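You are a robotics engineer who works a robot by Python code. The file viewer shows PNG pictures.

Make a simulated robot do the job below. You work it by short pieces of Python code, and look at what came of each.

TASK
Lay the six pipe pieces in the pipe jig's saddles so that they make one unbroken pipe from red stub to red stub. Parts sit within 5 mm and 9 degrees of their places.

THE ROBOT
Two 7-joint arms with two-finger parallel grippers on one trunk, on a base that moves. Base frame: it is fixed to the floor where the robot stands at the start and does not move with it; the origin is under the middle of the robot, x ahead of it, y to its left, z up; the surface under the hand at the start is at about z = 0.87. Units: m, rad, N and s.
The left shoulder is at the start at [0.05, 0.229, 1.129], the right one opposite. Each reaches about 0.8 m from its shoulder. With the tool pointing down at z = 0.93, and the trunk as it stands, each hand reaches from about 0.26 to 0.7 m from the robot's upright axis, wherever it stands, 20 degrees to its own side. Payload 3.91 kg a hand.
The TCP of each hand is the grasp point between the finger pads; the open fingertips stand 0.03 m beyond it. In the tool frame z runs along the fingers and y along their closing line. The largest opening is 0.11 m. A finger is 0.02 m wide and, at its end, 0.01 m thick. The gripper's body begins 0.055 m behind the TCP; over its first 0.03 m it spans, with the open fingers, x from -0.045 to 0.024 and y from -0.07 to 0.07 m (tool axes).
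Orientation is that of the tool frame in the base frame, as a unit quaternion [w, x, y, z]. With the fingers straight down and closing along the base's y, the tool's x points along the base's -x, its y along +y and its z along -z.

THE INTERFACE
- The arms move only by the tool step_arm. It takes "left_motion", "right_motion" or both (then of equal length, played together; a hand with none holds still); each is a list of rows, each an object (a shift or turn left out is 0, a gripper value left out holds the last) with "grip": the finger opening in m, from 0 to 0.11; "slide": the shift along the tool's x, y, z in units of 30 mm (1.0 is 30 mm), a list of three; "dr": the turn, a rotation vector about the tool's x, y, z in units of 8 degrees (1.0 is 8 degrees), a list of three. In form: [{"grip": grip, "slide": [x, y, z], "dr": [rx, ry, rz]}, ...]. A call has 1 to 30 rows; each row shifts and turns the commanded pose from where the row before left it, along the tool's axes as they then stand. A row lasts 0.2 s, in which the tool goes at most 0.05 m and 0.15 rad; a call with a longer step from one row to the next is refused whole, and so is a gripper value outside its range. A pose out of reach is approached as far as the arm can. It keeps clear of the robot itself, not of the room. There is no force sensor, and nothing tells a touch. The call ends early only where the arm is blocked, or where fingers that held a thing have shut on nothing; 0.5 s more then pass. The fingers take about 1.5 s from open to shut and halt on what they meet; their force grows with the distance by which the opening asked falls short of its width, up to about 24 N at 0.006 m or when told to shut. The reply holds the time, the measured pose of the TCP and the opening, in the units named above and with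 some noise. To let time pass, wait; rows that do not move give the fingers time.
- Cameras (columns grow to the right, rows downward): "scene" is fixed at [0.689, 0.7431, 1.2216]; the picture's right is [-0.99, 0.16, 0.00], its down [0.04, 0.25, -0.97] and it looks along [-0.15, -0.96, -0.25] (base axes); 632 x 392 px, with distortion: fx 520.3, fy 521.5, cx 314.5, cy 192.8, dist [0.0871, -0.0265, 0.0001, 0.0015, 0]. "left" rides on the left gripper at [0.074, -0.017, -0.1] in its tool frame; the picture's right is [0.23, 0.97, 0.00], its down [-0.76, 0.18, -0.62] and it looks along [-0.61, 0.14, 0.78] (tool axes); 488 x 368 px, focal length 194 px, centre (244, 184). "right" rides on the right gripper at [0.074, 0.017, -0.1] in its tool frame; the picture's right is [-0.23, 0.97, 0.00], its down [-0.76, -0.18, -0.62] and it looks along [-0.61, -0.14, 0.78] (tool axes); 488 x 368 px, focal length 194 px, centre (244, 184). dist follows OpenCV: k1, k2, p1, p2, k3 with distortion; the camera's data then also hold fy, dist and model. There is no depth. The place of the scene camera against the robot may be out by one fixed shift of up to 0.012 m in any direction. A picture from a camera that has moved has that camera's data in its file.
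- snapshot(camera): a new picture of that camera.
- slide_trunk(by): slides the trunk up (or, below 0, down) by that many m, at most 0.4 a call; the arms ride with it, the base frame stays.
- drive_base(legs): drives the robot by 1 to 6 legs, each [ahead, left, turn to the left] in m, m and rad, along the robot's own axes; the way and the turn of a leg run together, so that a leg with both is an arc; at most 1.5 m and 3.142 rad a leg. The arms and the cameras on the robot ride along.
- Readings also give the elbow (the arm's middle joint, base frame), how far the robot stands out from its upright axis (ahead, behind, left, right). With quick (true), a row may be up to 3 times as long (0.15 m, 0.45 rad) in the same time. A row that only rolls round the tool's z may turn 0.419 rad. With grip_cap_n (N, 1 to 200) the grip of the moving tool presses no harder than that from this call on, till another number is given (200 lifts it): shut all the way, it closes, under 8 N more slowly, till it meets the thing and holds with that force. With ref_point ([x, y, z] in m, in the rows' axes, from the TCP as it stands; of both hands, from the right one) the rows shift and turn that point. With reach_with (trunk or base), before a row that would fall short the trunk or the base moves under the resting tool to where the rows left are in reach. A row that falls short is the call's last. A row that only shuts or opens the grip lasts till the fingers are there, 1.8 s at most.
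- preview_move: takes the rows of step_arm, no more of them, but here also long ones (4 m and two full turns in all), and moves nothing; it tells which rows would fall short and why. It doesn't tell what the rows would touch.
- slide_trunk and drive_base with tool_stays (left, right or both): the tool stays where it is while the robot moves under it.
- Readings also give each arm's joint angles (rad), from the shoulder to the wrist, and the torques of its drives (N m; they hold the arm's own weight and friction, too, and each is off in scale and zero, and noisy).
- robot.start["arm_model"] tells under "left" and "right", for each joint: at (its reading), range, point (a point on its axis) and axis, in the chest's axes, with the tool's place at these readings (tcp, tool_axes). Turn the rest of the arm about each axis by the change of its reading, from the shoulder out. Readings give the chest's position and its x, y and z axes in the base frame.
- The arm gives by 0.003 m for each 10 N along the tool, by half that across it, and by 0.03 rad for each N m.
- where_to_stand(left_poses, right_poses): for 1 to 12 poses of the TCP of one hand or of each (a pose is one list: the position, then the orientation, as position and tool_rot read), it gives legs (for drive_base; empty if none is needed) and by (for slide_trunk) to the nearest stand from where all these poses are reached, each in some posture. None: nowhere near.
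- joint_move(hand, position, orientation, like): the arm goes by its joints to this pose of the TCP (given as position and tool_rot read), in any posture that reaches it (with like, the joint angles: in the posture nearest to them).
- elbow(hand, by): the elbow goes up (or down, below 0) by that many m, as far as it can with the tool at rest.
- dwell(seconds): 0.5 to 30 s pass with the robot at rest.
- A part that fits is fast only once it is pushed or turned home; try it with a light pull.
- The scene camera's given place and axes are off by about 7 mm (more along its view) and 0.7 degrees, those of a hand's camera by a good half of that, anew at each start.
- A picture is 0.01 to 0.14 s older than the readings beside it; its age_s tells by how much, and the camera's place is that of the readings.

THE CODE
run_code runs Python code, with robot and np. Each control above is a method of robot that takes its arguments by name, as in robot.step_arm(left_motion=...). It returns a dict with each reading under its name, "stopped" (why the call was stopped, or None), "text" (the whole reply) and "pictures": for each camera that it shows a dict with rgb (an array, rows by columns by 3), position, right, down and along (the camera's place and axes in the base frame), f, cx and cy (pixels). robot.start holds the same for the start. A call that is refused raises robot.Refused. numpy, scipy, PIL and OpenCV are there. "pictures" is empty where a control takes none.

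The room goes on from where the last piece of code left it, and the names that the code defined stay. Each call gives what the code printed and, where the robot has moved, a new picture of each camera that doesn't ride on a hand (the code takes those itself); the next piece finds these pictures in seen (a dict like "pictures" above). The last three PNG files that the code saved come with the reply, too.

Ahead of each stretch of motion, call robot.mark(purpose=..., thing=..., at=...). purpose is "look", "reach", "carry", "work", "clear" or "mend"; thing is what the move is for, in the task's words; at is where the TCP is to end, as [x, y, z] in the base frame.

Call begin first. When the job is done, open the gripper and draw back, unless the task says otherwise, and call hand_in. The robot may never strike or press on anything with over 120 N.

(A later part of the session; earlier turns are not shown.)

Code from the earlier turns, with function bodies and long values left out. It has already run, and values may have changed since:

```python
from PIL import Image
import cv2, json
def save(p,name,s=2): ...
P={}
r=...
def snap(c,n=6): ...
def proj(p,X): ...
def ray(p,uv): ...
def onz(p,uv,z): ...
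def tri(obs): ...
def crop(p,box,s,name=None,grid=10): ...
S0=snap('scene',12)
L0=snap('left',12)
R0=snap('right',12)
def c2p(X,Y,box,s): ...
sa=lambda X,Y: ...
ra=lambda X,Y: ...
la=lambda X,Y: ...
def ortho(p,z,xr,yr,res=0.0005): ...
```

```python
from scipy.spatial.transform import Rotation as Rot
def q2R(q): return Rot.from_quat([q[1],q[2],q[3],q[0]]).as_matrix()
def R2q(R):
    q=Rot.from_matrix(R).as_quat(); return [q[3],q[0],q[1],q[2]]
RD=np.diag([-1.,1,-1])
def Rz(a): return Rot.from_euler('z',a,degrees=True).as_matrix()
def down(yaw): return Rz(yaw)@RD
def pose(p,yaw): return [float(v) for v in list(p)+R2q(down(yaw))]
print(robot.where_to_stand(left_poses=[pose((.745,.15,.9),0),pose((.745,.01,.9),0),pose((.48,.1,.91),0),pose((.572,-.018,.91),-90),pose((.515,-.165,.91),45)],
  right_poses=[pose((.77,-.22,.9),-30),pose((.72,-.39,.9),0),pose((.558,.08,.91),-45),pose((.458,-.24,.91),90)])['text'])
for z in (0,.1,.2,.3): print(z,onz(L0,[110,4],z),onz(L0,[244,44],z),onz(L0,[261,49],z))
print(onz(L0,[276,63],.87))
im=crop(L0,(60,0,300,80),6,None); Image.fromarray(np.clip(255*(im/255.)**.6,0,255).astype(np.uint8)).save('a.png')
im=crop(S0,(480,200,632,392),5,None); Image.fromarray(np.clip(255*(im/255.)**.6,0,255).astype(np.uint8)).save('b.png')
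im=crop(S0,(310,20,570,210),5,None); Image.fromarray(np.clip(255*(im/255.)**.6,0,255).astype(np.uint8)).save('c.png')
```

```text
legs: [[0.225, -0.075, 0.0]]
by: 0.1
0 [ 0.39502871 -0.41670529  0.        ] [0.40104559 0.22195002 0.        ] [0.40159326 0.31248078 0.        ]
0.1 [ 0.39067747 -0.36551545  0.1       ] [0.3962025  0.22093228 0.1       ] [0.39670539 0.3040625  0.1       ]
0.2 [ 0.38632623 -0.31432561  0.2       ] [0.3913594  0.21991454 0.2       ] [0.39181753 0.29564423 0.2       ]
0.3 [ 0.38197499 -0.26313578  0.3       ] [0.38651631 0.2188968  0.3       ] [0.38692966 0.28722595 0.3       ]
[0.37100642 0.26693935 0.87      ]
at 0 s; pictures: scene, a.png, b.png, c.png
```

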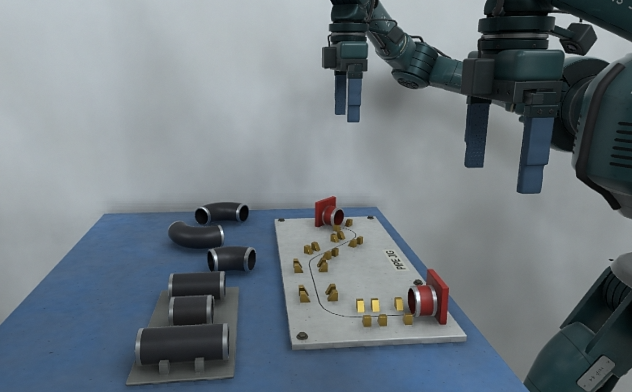

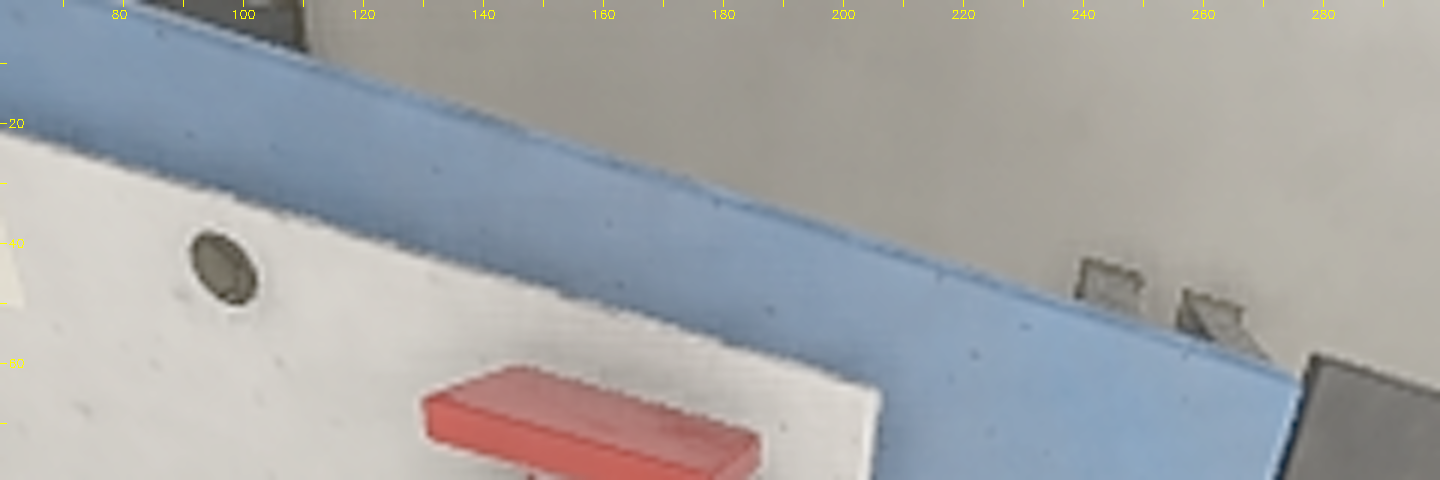

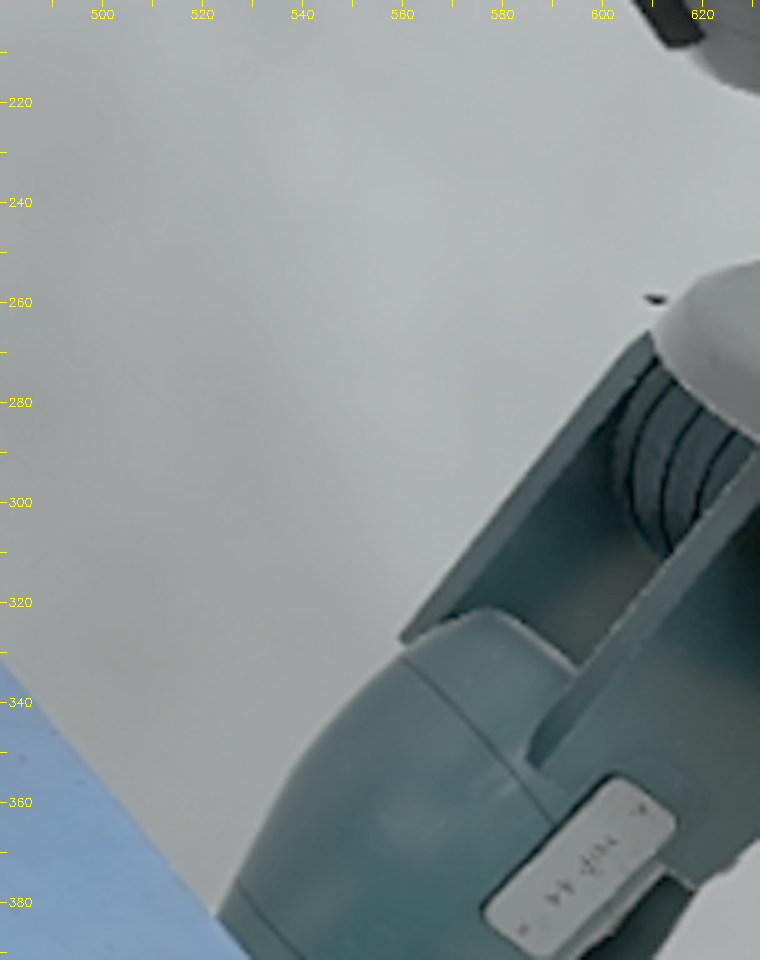

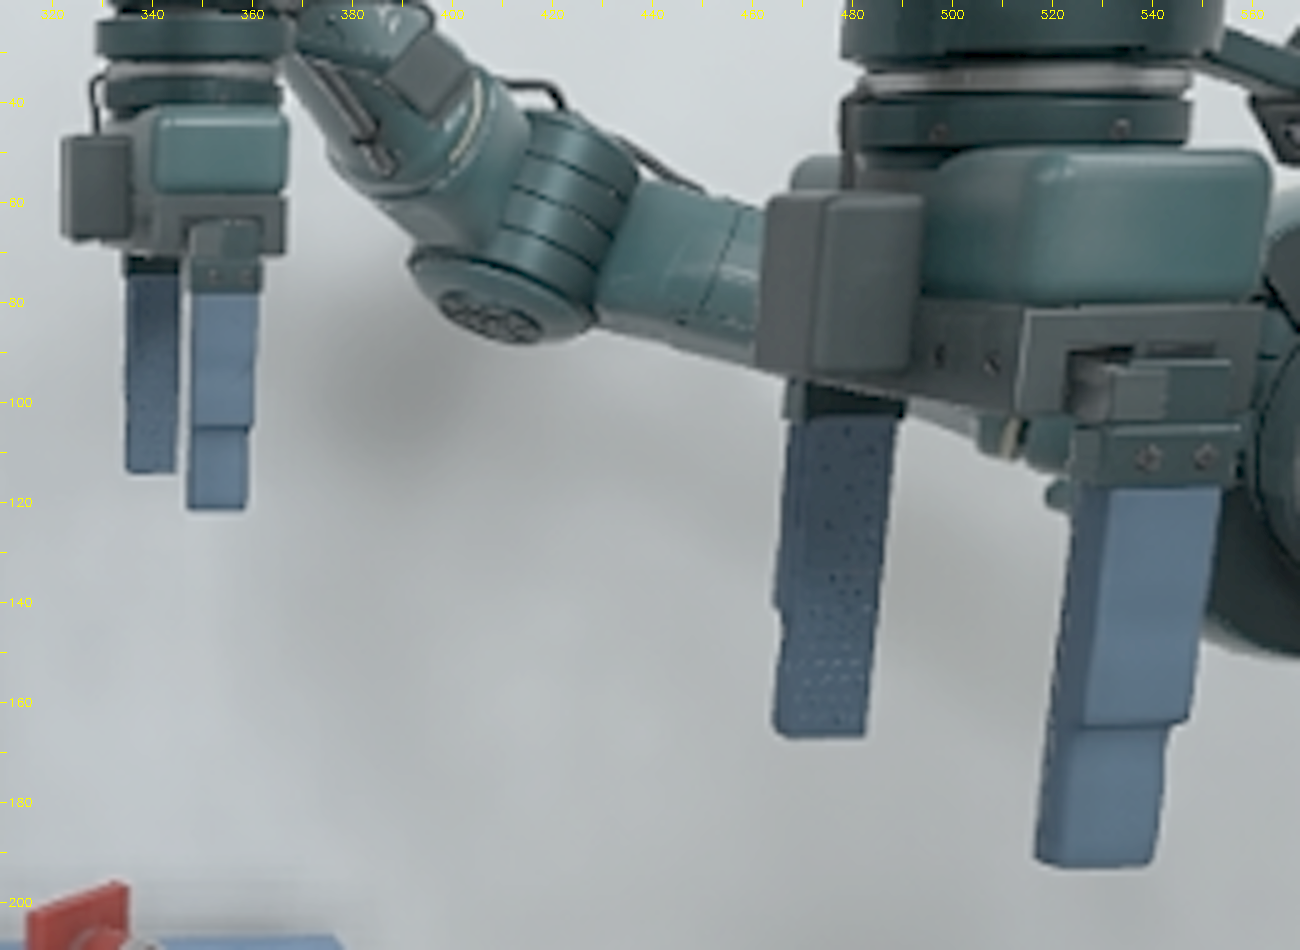

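```python
for z in (0.05,.25):
    print(z,np.round(onz(L0,np.array([[u,0] for u in (160,180,200,220,240,260,280,300)]),z)[:,:2],3).tolist())
print(np.round(onz(L0,np.array([[240,43],[250,45],[110,0],[110,8]]),0),3))
def rd(r,h): return np.array(r[h+'_position']),q2R(r[h+'_tool_rot'])
def rows_from(p0,R0_,poses,grips=None):
    rows=[];p,R=p0,R0_
    for i,(p1,R1) in enumerate(poses):
        row={'slide':(R.T@(np.array(p1)-p)/.03).tolist(),'dr':(Rot.from_matrix(R.T@R1).as_rotvec()/np.radians(8)).tolist()}
        if grips is not None and grips[i] is not None: row['grip']=float(grips[i])
        rows.append(row);p,R=np.array(p1),R1
    return rows
jobs={'S':('left',(.745,.08),0,(.482,.1),-1.5),'L':('left',(.745,.15),0,(.572,-.018),-91.5),'M':('left',(.745,.01),0,(.515,-.165),43.5),
'A':('right',(.77,-.22),-30,(.558,.085),-46.5),'H':('right',(.70,-.11),0,(.567,-.108),66),'B':('right',(.715,-.39),10,(.458,-.24),-91.5)}
def test(sh):
    sh=np.array(sh)
    for k,(h,a,ya,b,yb) in jobs.items():
        ps=[(np.array([*a,1.0])-sh,down(ya)),(np.array([*a,.91])-sh,down(ya)),(np.array([*a,1.0])-sh,down(ya)),(np.array([*b,1.0])-sh,down(yb)),(np.array([*b,.925])-sh,down(yb))]
        r=robot.preview_move(**{h+'_motion':rows_from(*rd(robot.start,h),ps)})
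        print(sh,k,r['text'][:400].replace('\n',' | '))
test((.17,-.08,.05)); test((.2,-.09,.1))
```

```text
0.05 [[0.329, -0.174], [0.309, -0.088], [0.289, -0.003], [0.269, 0.083], [0.249, 0.169], [0.23, 0.254], [0.21, 0.34], [0.19, 0.426]]
0.25 [[0.331, -0.109], [0.315, -0.038], [0.298, 0.033], [0.282, 0.105], [0.265, 0.176], [0.249, 0.247], [0.232, 0.318], [0.216, 0.389]]
[[ 0.402  0.201  0.   ]
 [ 0.398  0.253  0.   ]
 [ 0.381 -0.414  0.   ]
 [ 0.41  -0.419  0.   ]]
[ 0.17 -0.08  0.05] S every row is in reach
[ 0.17 -0.08  0.05] L every row is in reach
[ 0.17 -0.08  0.05] M every row is in reach
[ 0.17 -0.08  0.05] A right hand would fall short: row 4, 5 (row 4: the arm would meet the other arm; short by 0.057 m and 0.035 rad; the last pose is in reach with the trunk moved by 0.05 m; with reach_with the robot looks for a place from which the rows are in reach)
[ 0.17 -0.08  0.05] H every row is in reach
[ 0.17 -0.08  0.05] B every row is in reach
[ 0.2  -0.09  0.1 ] S every row is in reach
[ 0.2  -0.09  0.1 ] L every row is in reach
[ 0.2  -0.09  0.1 ] M every row is in reach
[ 0.2  -0.09  0.1 ] A right hand would fall short: row 4, 5 (row 4: the arm would meet the other arm; short by 0.059 m and 0.052 rad; another posture of the arm reaches the last pose; with reach_with the robot looks for a place from which the rows are in reach)
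[ 0.2  -0.09  0.1 ] H every row is in reach
[ 0.2  -0.09  0.1 ] B every row is in reach
at 0 s; pictures: scene
```

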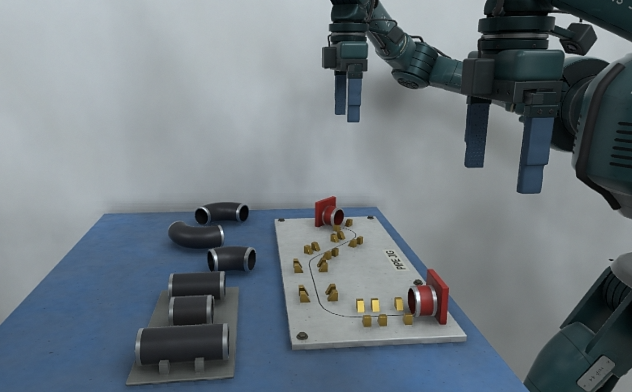

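```python
sb=lambda X,Y:c2p(X,Y,(115,192),6)
for n,a,b in [('L',(125,930),(672,897)),('S',(327,718),(588,706)),('M',(322,570),(655,558))]:
    print(n,np.round(onz(S0,sb(*a),.897),3),np.round(onz(S0,sb(*b),.897),3))
for n,a,b in [('H',(575,412),(822,405)),('B',(520,143),(773,126))]:
    print(n,np.round(onz(S0,sb(*a),.888),3),np.round(onz(S0,sb(*b),.888),3))
print('bottle',onz(L0,[360,172],.87),[onz(L0,[417,245],z).round(3) for z in (1.0,1.05,1.1)])
test((.16,-.10,0));test((.16,-.10,.05));test((.14,-.10,.05));test((.14,-.10,0))
```

```text
L [0.809 0.174 0.897] [0.705 0.18  0.897]
S [0.78  0.092 0.897] [0.724 0.096 0.897]
M [0.79  0.014 0.897] [0.711 0.021 0.897]
H [ 0.735 -0.101  0.888] [ 0.666 -0.095  0.888]
B [ 0.764 -0.366  0.888] [ 0.673 -0.373  0.888]
bottle [0.52503925 0.5154559  0.87      ] [array([0.587, 0.614, 1.   ]), array([0.532, 0.523, 1.05 ]), array([0.477, 0.433, 1.1  ])]
[ 0.16 -0.1   0.  ] S every row is in reach
[ 0.16 -0.1   0.  ] L every row is in reach
[ 0.16 -0.1   0.  ] M every row is in reach
[ 0.16 -0.1   0.  ] A right hand would fall short: row 4, 5 (row 4: the arm would meet the other arm; short by 0.075 m and 0.052 rad; the last pose is in reach with the trunk moved by 0.1 m; with reach_with the robot looks for a place from which the rows are in reach)
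[ 0.16 -0.1   0.  ] H every row is in reach
[ 0.16 -0.1   0.  ] B every row is in reach
[ 0.16 -0.1   0.05] S every row is in reach
[ 0.16 -0.1   0.05] L every row is in reach
[ 0.16 -0.1   0.05] M every row is in reach
[ 0.16 -0.1   0.05] A right hand would fall short: row 4, 5 (row 4: the arm would meet the other arm; short by 0.075 m and 0.052 rad; the last pose is in reach with the trunk moved by 0.05 m; with reach_with the robot looks for a place from which the rows are in reach)
[ 0.16 -0.1   0.05] H every row is in reach
[ 0.16 -0.1   0.05] B every row is in reach
[ 0.14 -0.1   0.05] S every row is in reach
[ 0.14 -0.1   0.05] L every row is in reach
[ 0.14 -0.1   0.05] M every row is in reach
[ 0.14 -0.1   0.05] A right hand would fall short: row 4, 5 (row 4: the arm would meet the other arm; short by 0.062 m and 0.052 rad; the last pose is in reach with the trunk moved by 0.05 m; with reach_with the robot looks for a place from which the rows are in reach)
[ 0.14 -0.1   0.05] H every row is in reach
[ 0.14 -0.1   0.05] B every row is in reach
[ 0.14 -0.1   0.  ] S every row is in reach
[ 0.14 -0.1   0.  ] L every row is in reach
[ 0.14 -0.1   0.  ] M every row is in reach
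[ 0.14 -0.1   0.  ] A right hand would fall short: row 4, 5 (row 4: the arm would meet the other arm; short by 0.062 m and 0.052 rad; the last pose is in reach with the trunk moved by 0.1 m; with reach_with the robot looks for a place from which the rows are in reach)
[ 0.14 -0.1   0.  ] H every row is in reach
[ 0.14 -0.1   0.  ] B every row is in reach
at 0 s; pictures: scene
```

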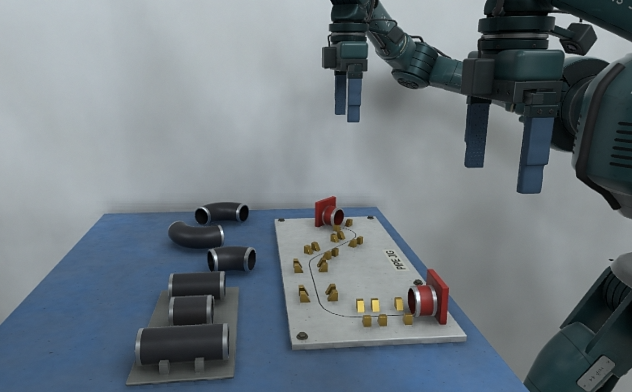

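```python
robot.mark(purpose='reach',thing='short straight pipe piece',at=[0.574,0.126,1.124])
r=robot.drive_base(legs=[[0.16,-0.10,0]]); last=r
print(r['text'])
S1=snap('scene',8);L1=snap('left',8);R1=snap('right',8)
for p in (L1,R1): print({k:v for k,v in p.items() if k!='rgb'})
print(robot.snapshot(camera='left')['text'])
crop(L1,(0,0,488,250),3,'a.png');crop(R1,(0,0,488,280),3,'b.png');
```

```text
t: 4.2
left_position: [0.4737, 0.188, 1.1249]
left_tool_rot: [0.0, 0.0, 1.0, 0.001]
left_opening: 0.1099
left_joint angles: [1.784, 0.852, -1.236, 1.812, 1.848, -2.011, 1.047]
left_joint torques: [11.59, -1.15, 4.19, -1.86, 0.04, 0.0, 0.04]
left_elbow: [0.3229, 0.4119, 1.1823]
right_position: [0.5542, -0.2357, 1.1413]
right_tool_rot: [0.0, 0.0, 1.0, 0.0]
right_opening: 0.1101
right_joint angles: [1.822, 0.611, -1.299, 1.415, -1.415, 2.011, -2.272]
right_joint torques: [15.5, -0.6, 5.05, -0.56, 0.08, 0.03, 0.08]
right_elbow: [0.3649, -0.4298, 1.2002]
trunk travel left (down, up): [-0.349, 0.154]
robot x, y, heading: [0.0566, -0.038, -0.001]
stands out: [0.543, 0.295, 0.519, 0.461]
chest position: [0.0594, -0.0366, 1.1287]
chest axes: [[1.0, 0.0, 0.0], [0.0, 1.0, 0.0], [0.0, 0.0, 1.0]]
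stopped in leg 1: the robot was blocked (the scanner: something stands in an arm's way); the commanded pose is now the measured one
{'position': array([0.3999, 0.1707, 1.2246]), 'right': array([-0.2286,  0.9735,  0.    ]), 'down': array([0.7608, 0.1787, 0.624 ]), 'along': array([ 0.6074,  0.1426, -0.7815]), 'f': 194.4, 'cx': 244.0, 'cy': 184.0, 'age_s': 0.047}
{'position': array([ 0.4811, -0.2183,  1.2409]), 'right': array([2.283e-01, 9.736e-01, 9.000e-04]), 'down': array([ 0.7613, -0.1791,  0.6232]), 'along': array([ 0.6069, -0.1415, -0.7821]), 'f': 194.4, 'cx': 244.0, 'cy': 184.0, 'age_s': 0.018}
taken
at 4 s; pictures: scene, a.png, b.png
```

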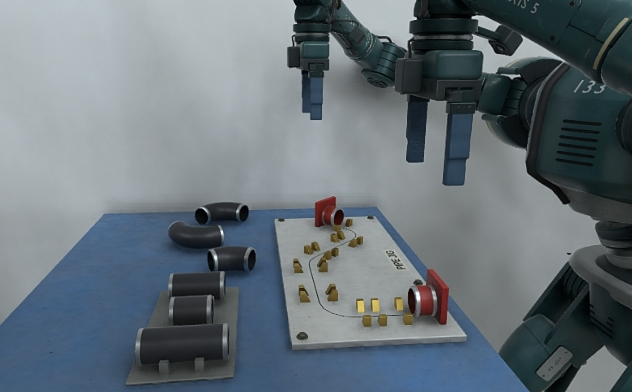

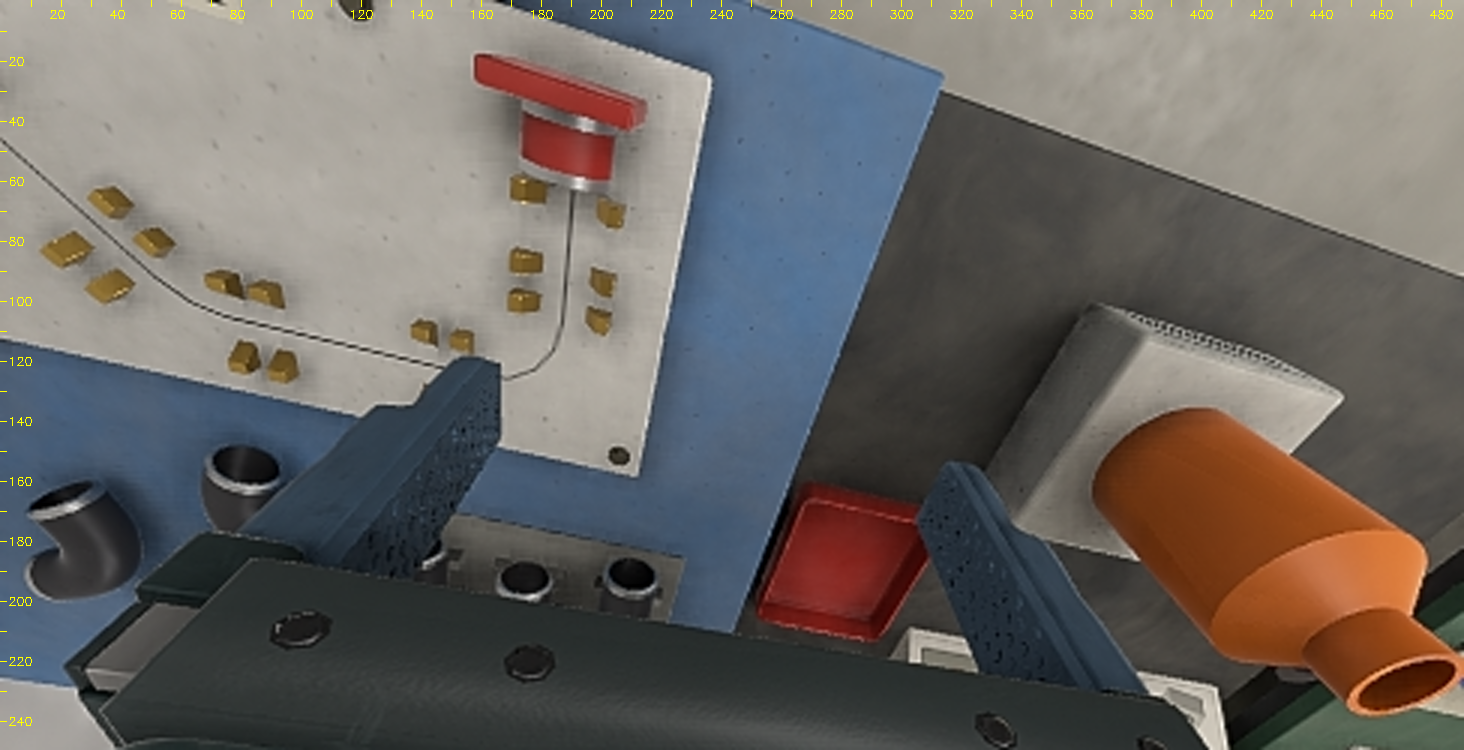

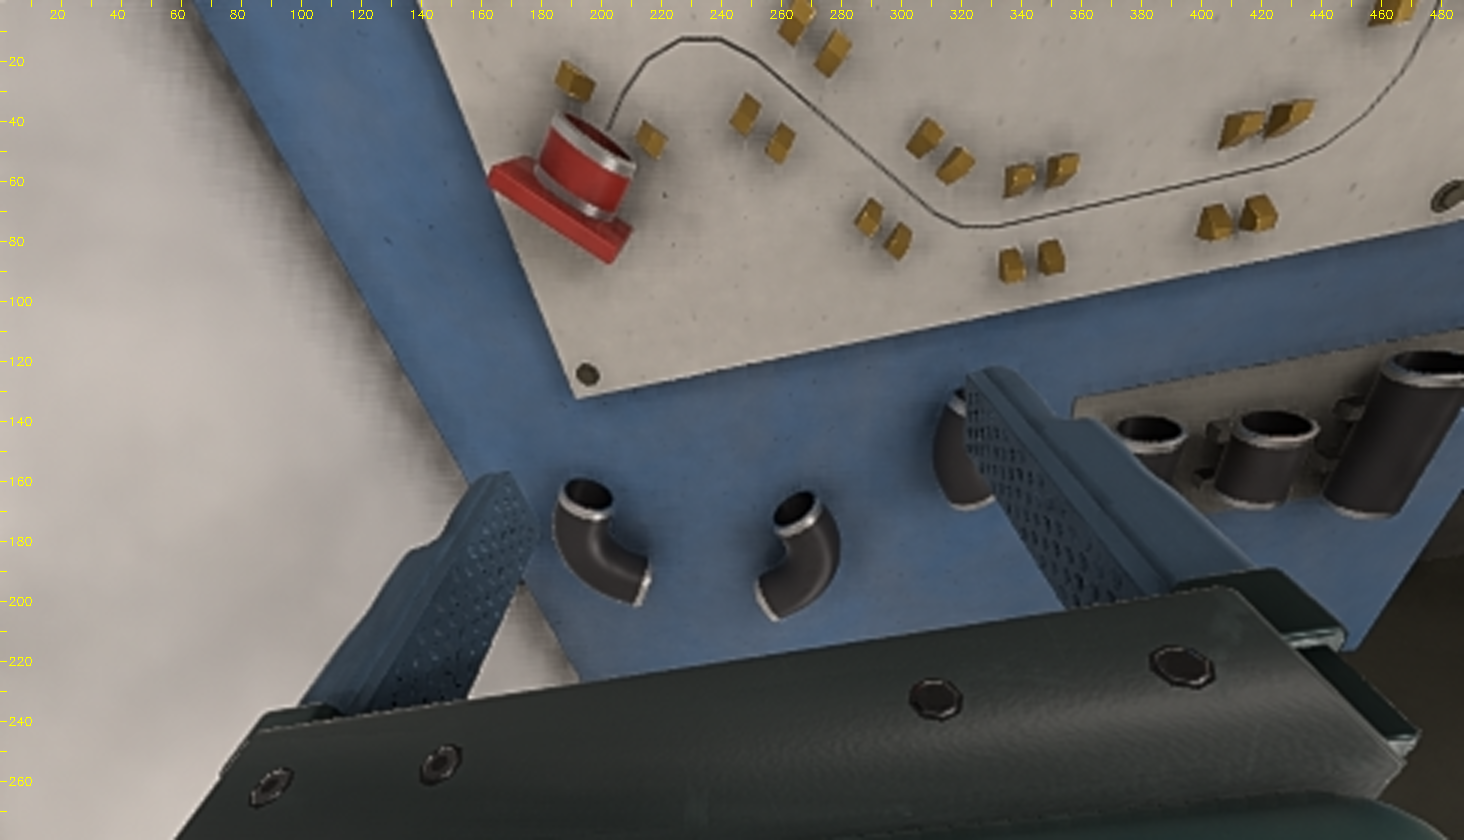

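```python
print('bottle top',tri([(L0,c2p(1250,738,(0,0),3)),(L1,c2p(1405,685,(0,0),3))]))
print('box corner',tri([(L0,c2p(1232,457,(0,0),3)),(L1,c2p(1342,395,(0,0),3))]))
print('box corner2',tri([(L0,c2p(1012,368,(0,0),3)),(L1,c2p(1095,305,(0,0),3))]))
print('plate c4',tri([(L0,c2p(618,195,(0,0),3)),(L1,c2p(711,75,(0,0),3))]))
crop(L1,(0,0,488,368),3,'a.png');crop(R1,(0,0,488,368),3,'b.png');crop(L0,(0,0,488,368),3,'c.png');
```

```text
bottle top (array([0.54910433, 0.54828757, 1.03760452]), [array([0.6, 0.8]), array([-0.8, -0.8])])
box corner (array([0.46383298, 0.60884663, 0.84879848]), [array([0.1, 0.1]), array([-0.1, -0.1])])
box corner2 (array([0.46281559, 0.46767545, 0.76123543]), [array([-0.2, -0.2]), array([0.1, 0.2])])
plate c4 (array([0.39797714, 0.1596575 , 0.86729043]), [array([-0.3, -0.3]), array([0.3, 0.3])])
at 4 s; pictures: a.png, b.png, c.png
```

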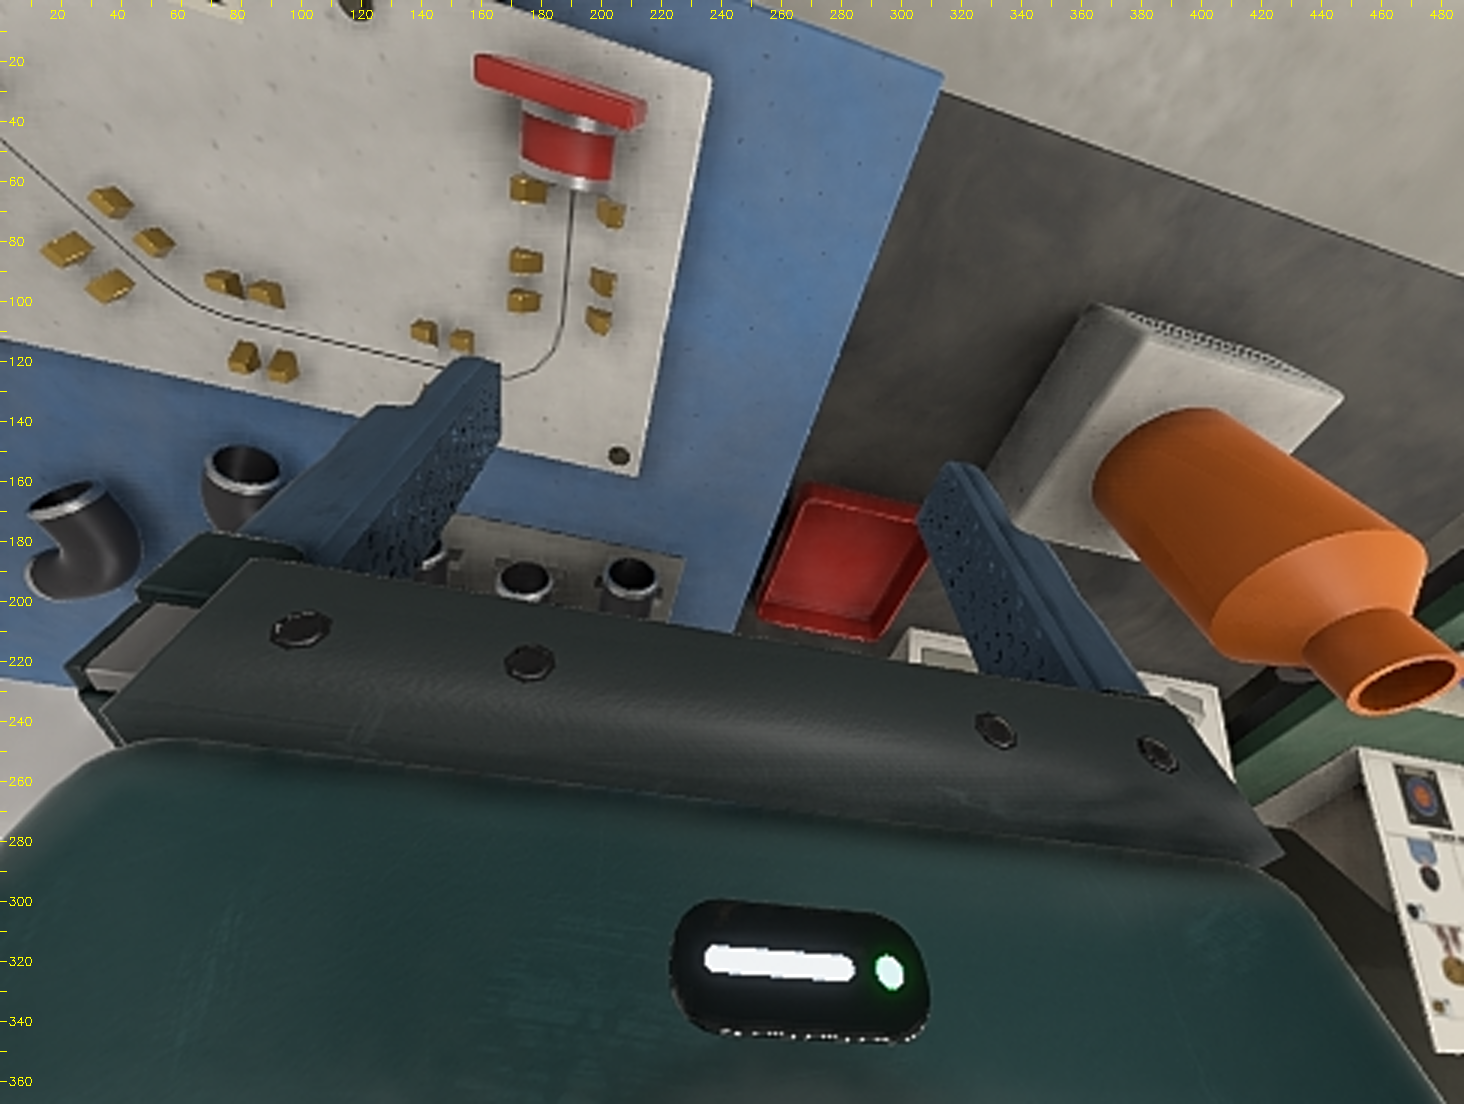

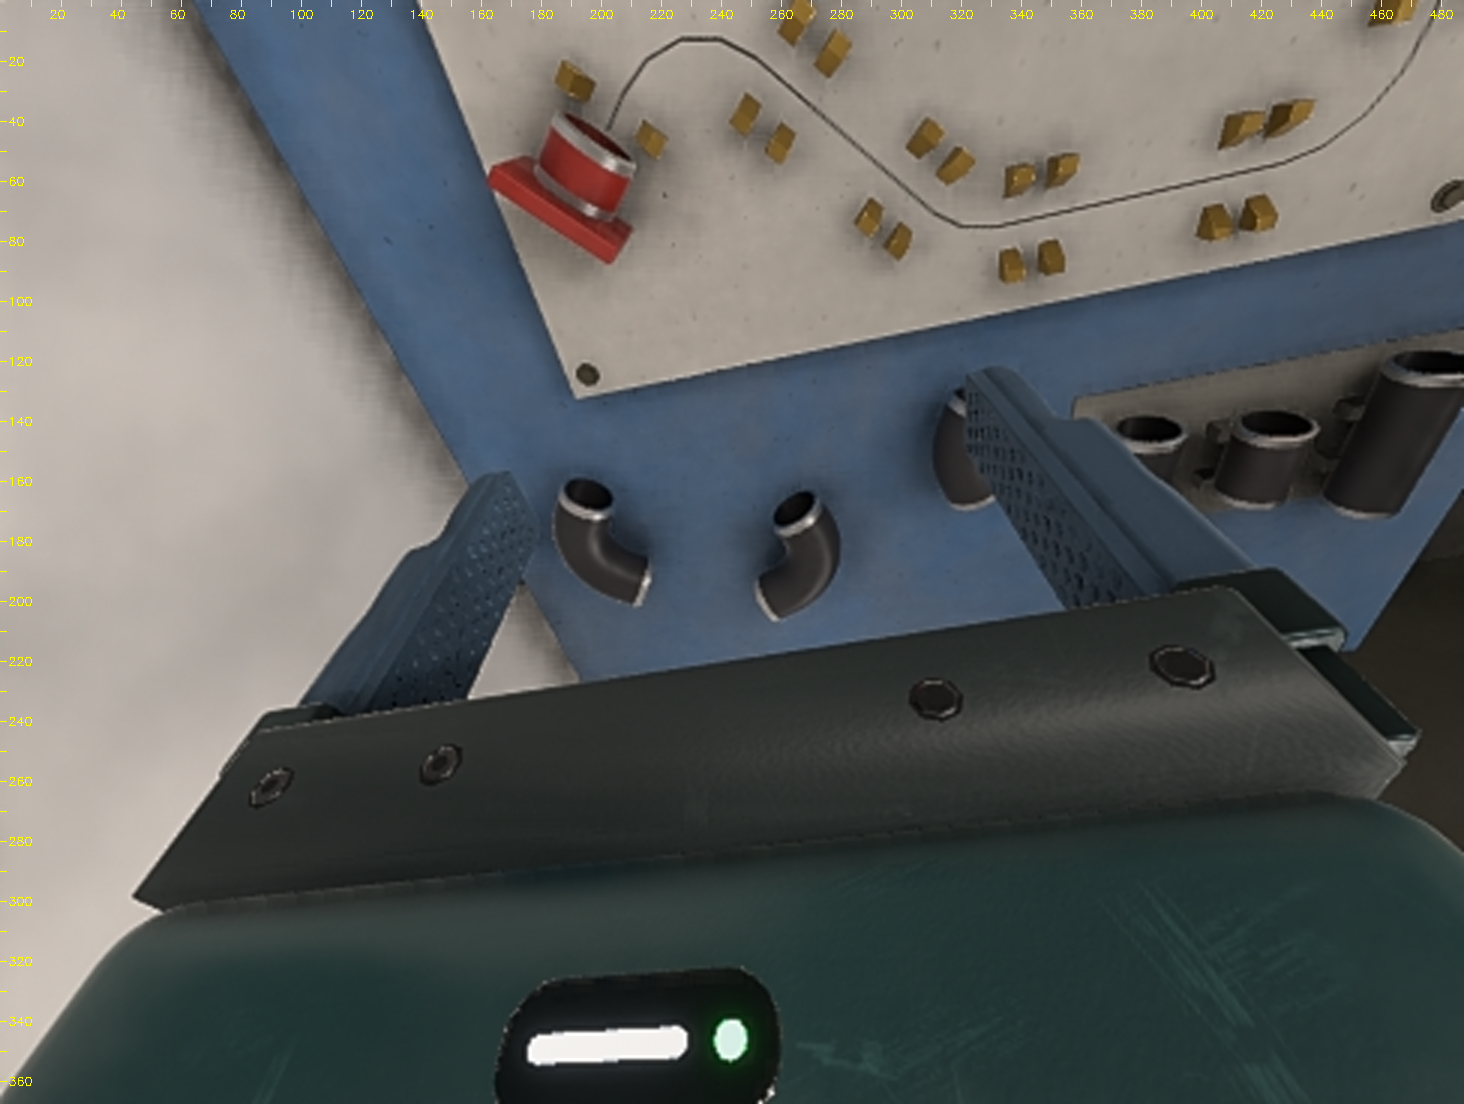

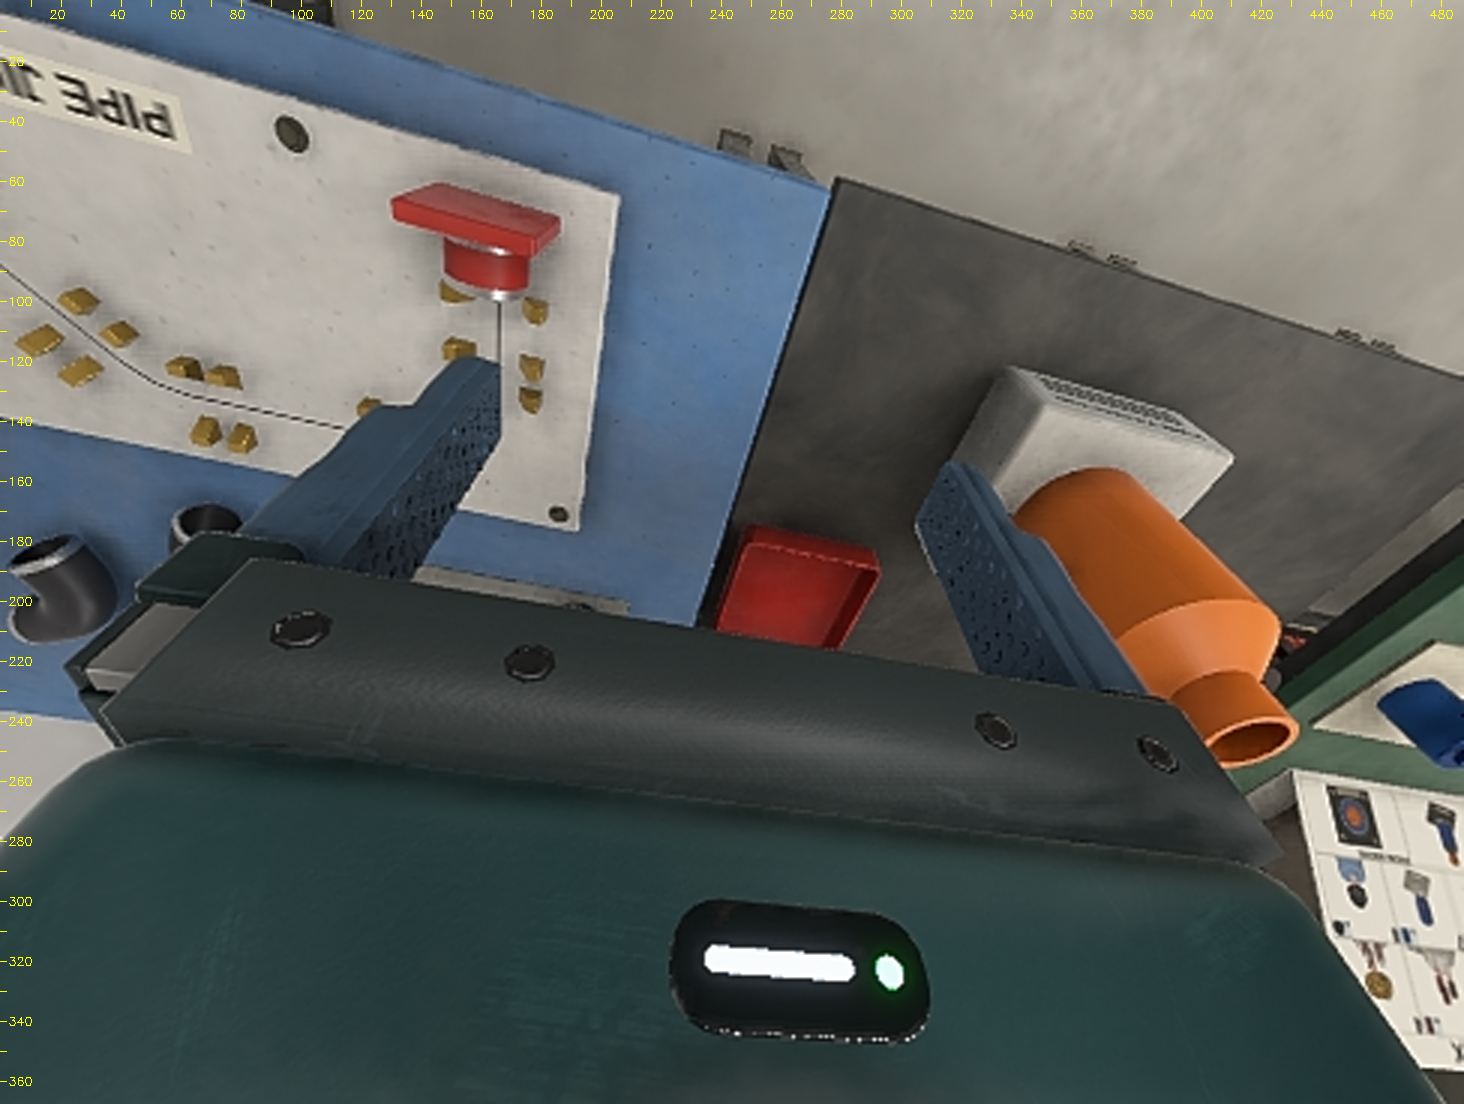

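```python
def wallimg(p,y,xr=(.36,.95),zr=(.9,1.15),res=.002):
    xs=np.arange(*xr,res); zs=np.arange(zr[1],zr[0],-res)
    Z,X=np.meshgrid(zs,xs,indexing='ij')
    uv=proj(p,np.stack([X,y-0.024*(X-.36),Z],-1)).astype(np.float32)
    g=p['rgb'].astype(np.float32)
    im=cv2.remap(g,uv[...,0],uv[...,1],cv2.INTER_LINEAR)
    m=(im.min(-1)>120).astype(np.uint8); m=cv2.erode(m,np.ones((9,9),np.uint8)).astype(np.float32)
    im=im.mean(-1)
    f=lambda s:cv2.GaussianBlur(im*m,(0,0),s)/(cv2.GaussianBlur(m,(0,0),s)+1e-6)
    return (f(2)-f(12))*m,m
for y in np.arange(-.46,-.70,-.015):
    o=[]
    for a,b in ((R0,R1),(R0,S0),(R1,S0)):
        A,ma=wallimg(a,y);B,mb=wallimg(b,y);m=(ma*mb)>0
        o.append(np.corrcoef(A[m],B[m])[0,1])
    print(round(y,3),np.round(o,2))
Image.fromarray(np.clip(128+30*np.vstack([wallimg(p,-.52)[0] for p in (R0,R1,S0)]),0,255).astype(np.uint8)).resize((900,1130)).save('a.png')
r=robot.preview_move(right_motion=[{'slide':[0,0,3]}]); print({k:v for k,v in r.items() if k!='pictures'})
```

```text
-0.46 [0.56 0.56 0.01]
-0.475 [-0.06  0.61 -0.06]
-0.49 [-0.15  0.32 -0.05]
-0.505 [-0.14  0.04 -0.03]
-0.52 [-0.15 -0.11 -0.  ]
-0.535 [-0.17 -0.13  0.02]
-0.55 [-0.19 -0.03 -0.  ]
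-0.565 [-0.18  0.12 -0.06]
-0.58 [-0.17  0.23 -0.12]
-0.595 [-0.15  0.29 -0.15]
-0.61 [-0.12  0.29 -0.11]
-0.625 [-0.1   0.24 -0.06]
-0.64 [-0.09  0.16  0.01]
-0.655 [-0.09  0.07  0.1 ]
-0.67 [-0.12 -0.05  0.17]
-0.685 [-0.18 -0.14  0.17]
{'stopped': None, 'text': 'every row is in reach', 'every row is in reach': ''}
at 4 s; pictures: scene, a.png
```

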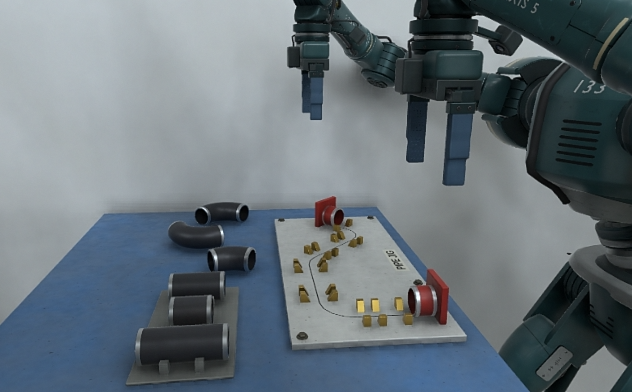

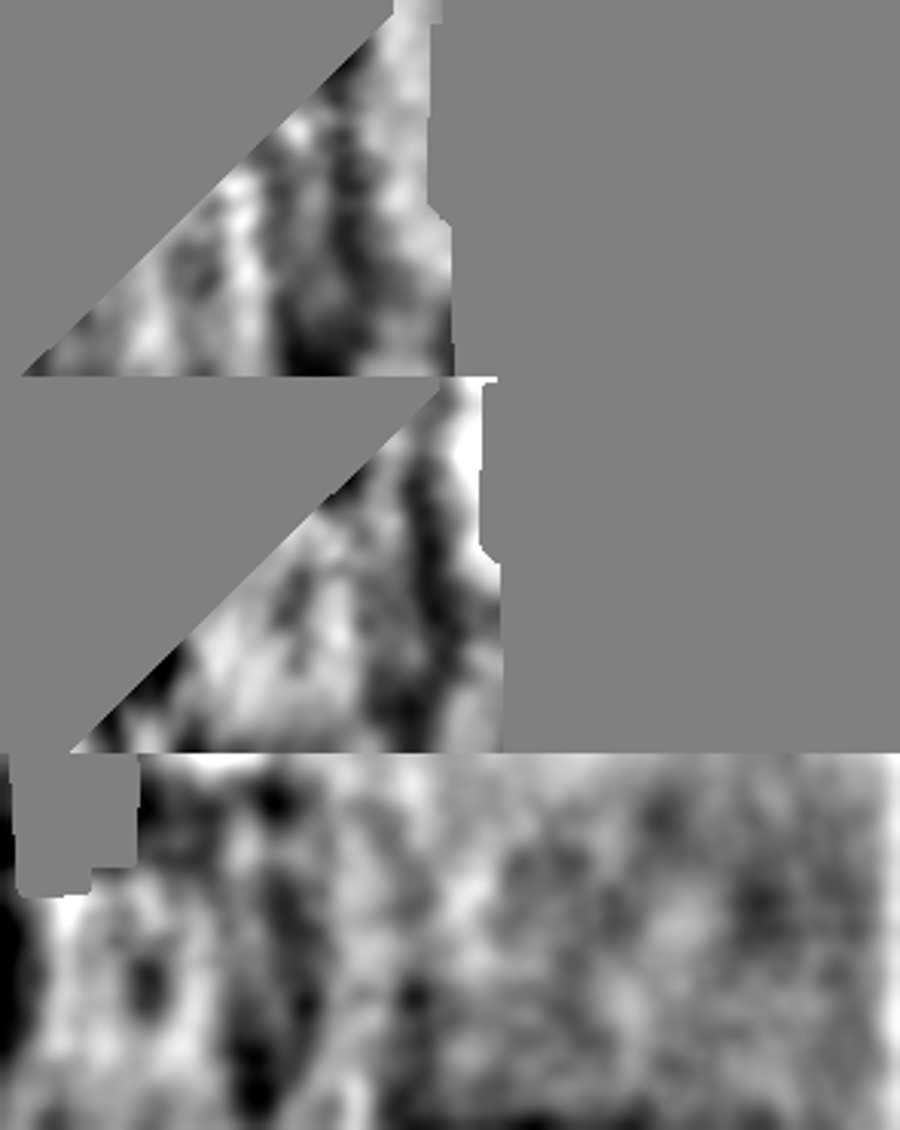

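```python
def wallimg(p,y,sl,xr=(.36,.95),zr=(.92,1.2),res=.002):
    xs=np.arange(*xr,res); zs=np.arange(zr[1],zr[0],-res)
    Z,X=np.meshgrid(zs,xs,indexing='ij')
    uv=proj(p,np.stack([X,y+sl*(X-.55),Z],-1)).astype(np.float32)
    g=p['rgb'].astype(np.float32)
    im=cv2.remap(g,uv[...,0],uv[...,1],cv2.INTER_LINEAR)
    m=(im.min(-1)>120).astype(np.uint8); m=cv2.erode(m,np.ones((13,13),np.uint8)).astype(np.float32)
    im=im.mean(-1)
    f=lambda s:cv2.GaussianBlur(im*m,(0,0),s)/(cv2.GaussianBlur(m,(0,0),s)+1e-6)
    return (f(1.5)-f(6))*m,m
for y in np.arange(-.44,-.54,-.005):
    o=[]
    for sl in (0,-.024):
      for a,b in ((R0,R1),(R0,S0),(R1,S0),(R0,S1),(R1,S1)):
        A,ma=wallimg(a,y,sl);B,mb=wallimg(b,y,sl);m=(ma*mb)>0
        o.append(np.corrcoef(A[m],B[m])[0,1])
    print(round(y,3),np.round(o,2))
def enh(p,box,s):
    im=crop(p,box,s,None,0).astype(np.float32).mean(-1); im=cv2.GaussianBlur(im,(0,0),s*1.)
    return np.clip((im-150)*5,0,255).astype(np.uint8)
Image.fromarray(np.hstack([enh(R0,(0,0,200,300),3),enh(R1,(0,0,200,300),3)])).save('a.png')
Image.fromarray(np.vstack([enh(S0,(0,0,632,260),2),enh(S1,(0,0,632,260),2)])).save('b.png')
crop(S1,(280,0,440,140),7,'c.png');
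```

```text
-0.44 [ 0.49  0.16 -0.06 -0.1   0.11 -0.13  0.14 -0.08 -0.1   0.11]
-0.445 [ 0.67  0.25 -0.1  -0.05  0.09  0.7   0.22 -0.11 -0.05  0.13]
-0.45 [ 0.58  0.32 -0.14 -0.03  0.17  0.6   0.29 -0.12 -0.04  0.18]
-0.455 [ 0.46  0.39 -0.14 -0.    0.23  0.49  0.38 -0.1  -0.03  0.25]
-0.46 [ 0.26  0.46 -0.12  0.03  0.32  0.3   0.46 -0.12  0.    0.33]
-0.465 [ 0.04  0.5  -0.14  0.05  0.4   0.07  0.52 -0.14  0.04  0.4 ]
-0.47 [-0.    0.48 -0.12  0.07  0.42 -0.    0.5  -0.12  0.06  0.41]
-0.475 [-0.    0.41 -0.08  0.08  0.38 -0.    0.43 -0.07  0.07  0.37]
-0.48 [-0.01  0.3  -0.04  0.06  0.31  0.    0.31 -0.02  0.06  0.29]
-0.485 [-0.01  0.16 -0.01  0.02  0.22 -0.01  0.17  0.    0.01  0.2 ]
-0.49 [-0.02  0.03  0.01 -0.03  0.14 -0.02  0.03  0.02 -0.04  0.12]
-0.495 [-0.02 -0.07  0.02 -0.07  0.06 -0.02 -0.07  0.03 -0.07  0.04]
-0.5 [-0.03 -0.12  0.03 -0.09 -0.02 -0.03 -0.13  0.04 -0.08 -0.04]
-0.505 [-0.04 -0.16  0.03 -0.09 -0.09 -0.04 -0.17  0.04 -0.08 -0.11]
-0.51 [-0.04 -0.18  0.03 -0.1  -0.14 -0.04 -0.19  0.04 -0.08 -0.16]
-0.515 [-0.05 -0.2   0.03 -0.09 -0.19 -0.05 -0.21  0.03 -0.08 -0.21]
-0.52 [-0.07 -0.21  0.03 -0.09 -0.22 -0.06 -0.21  0.03 -0.08 -0.22]
-0.525 [-0.07 -0.2   0.04 -0.09 -0.22 -0.06 -0.2   0.03 -0.08 -0.21]
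-0.53 [-0.07 -0.18  0.05 -0.08 -0.19 -0.07 -0.18  0.05 -0.07 -0.18]
-0.535 [-0.07 -0.16  0.07 -0.06 -0.14 -0.07 -0.15  0.06 -0.06 -0.12]
-0.54 [-0.07 -0.12  0.08 -0.05 -0.09 -0.07 -0.11  0.07 -0.04 -0.06]
at 4 s; pictures: a.png, b.png, c.png
```

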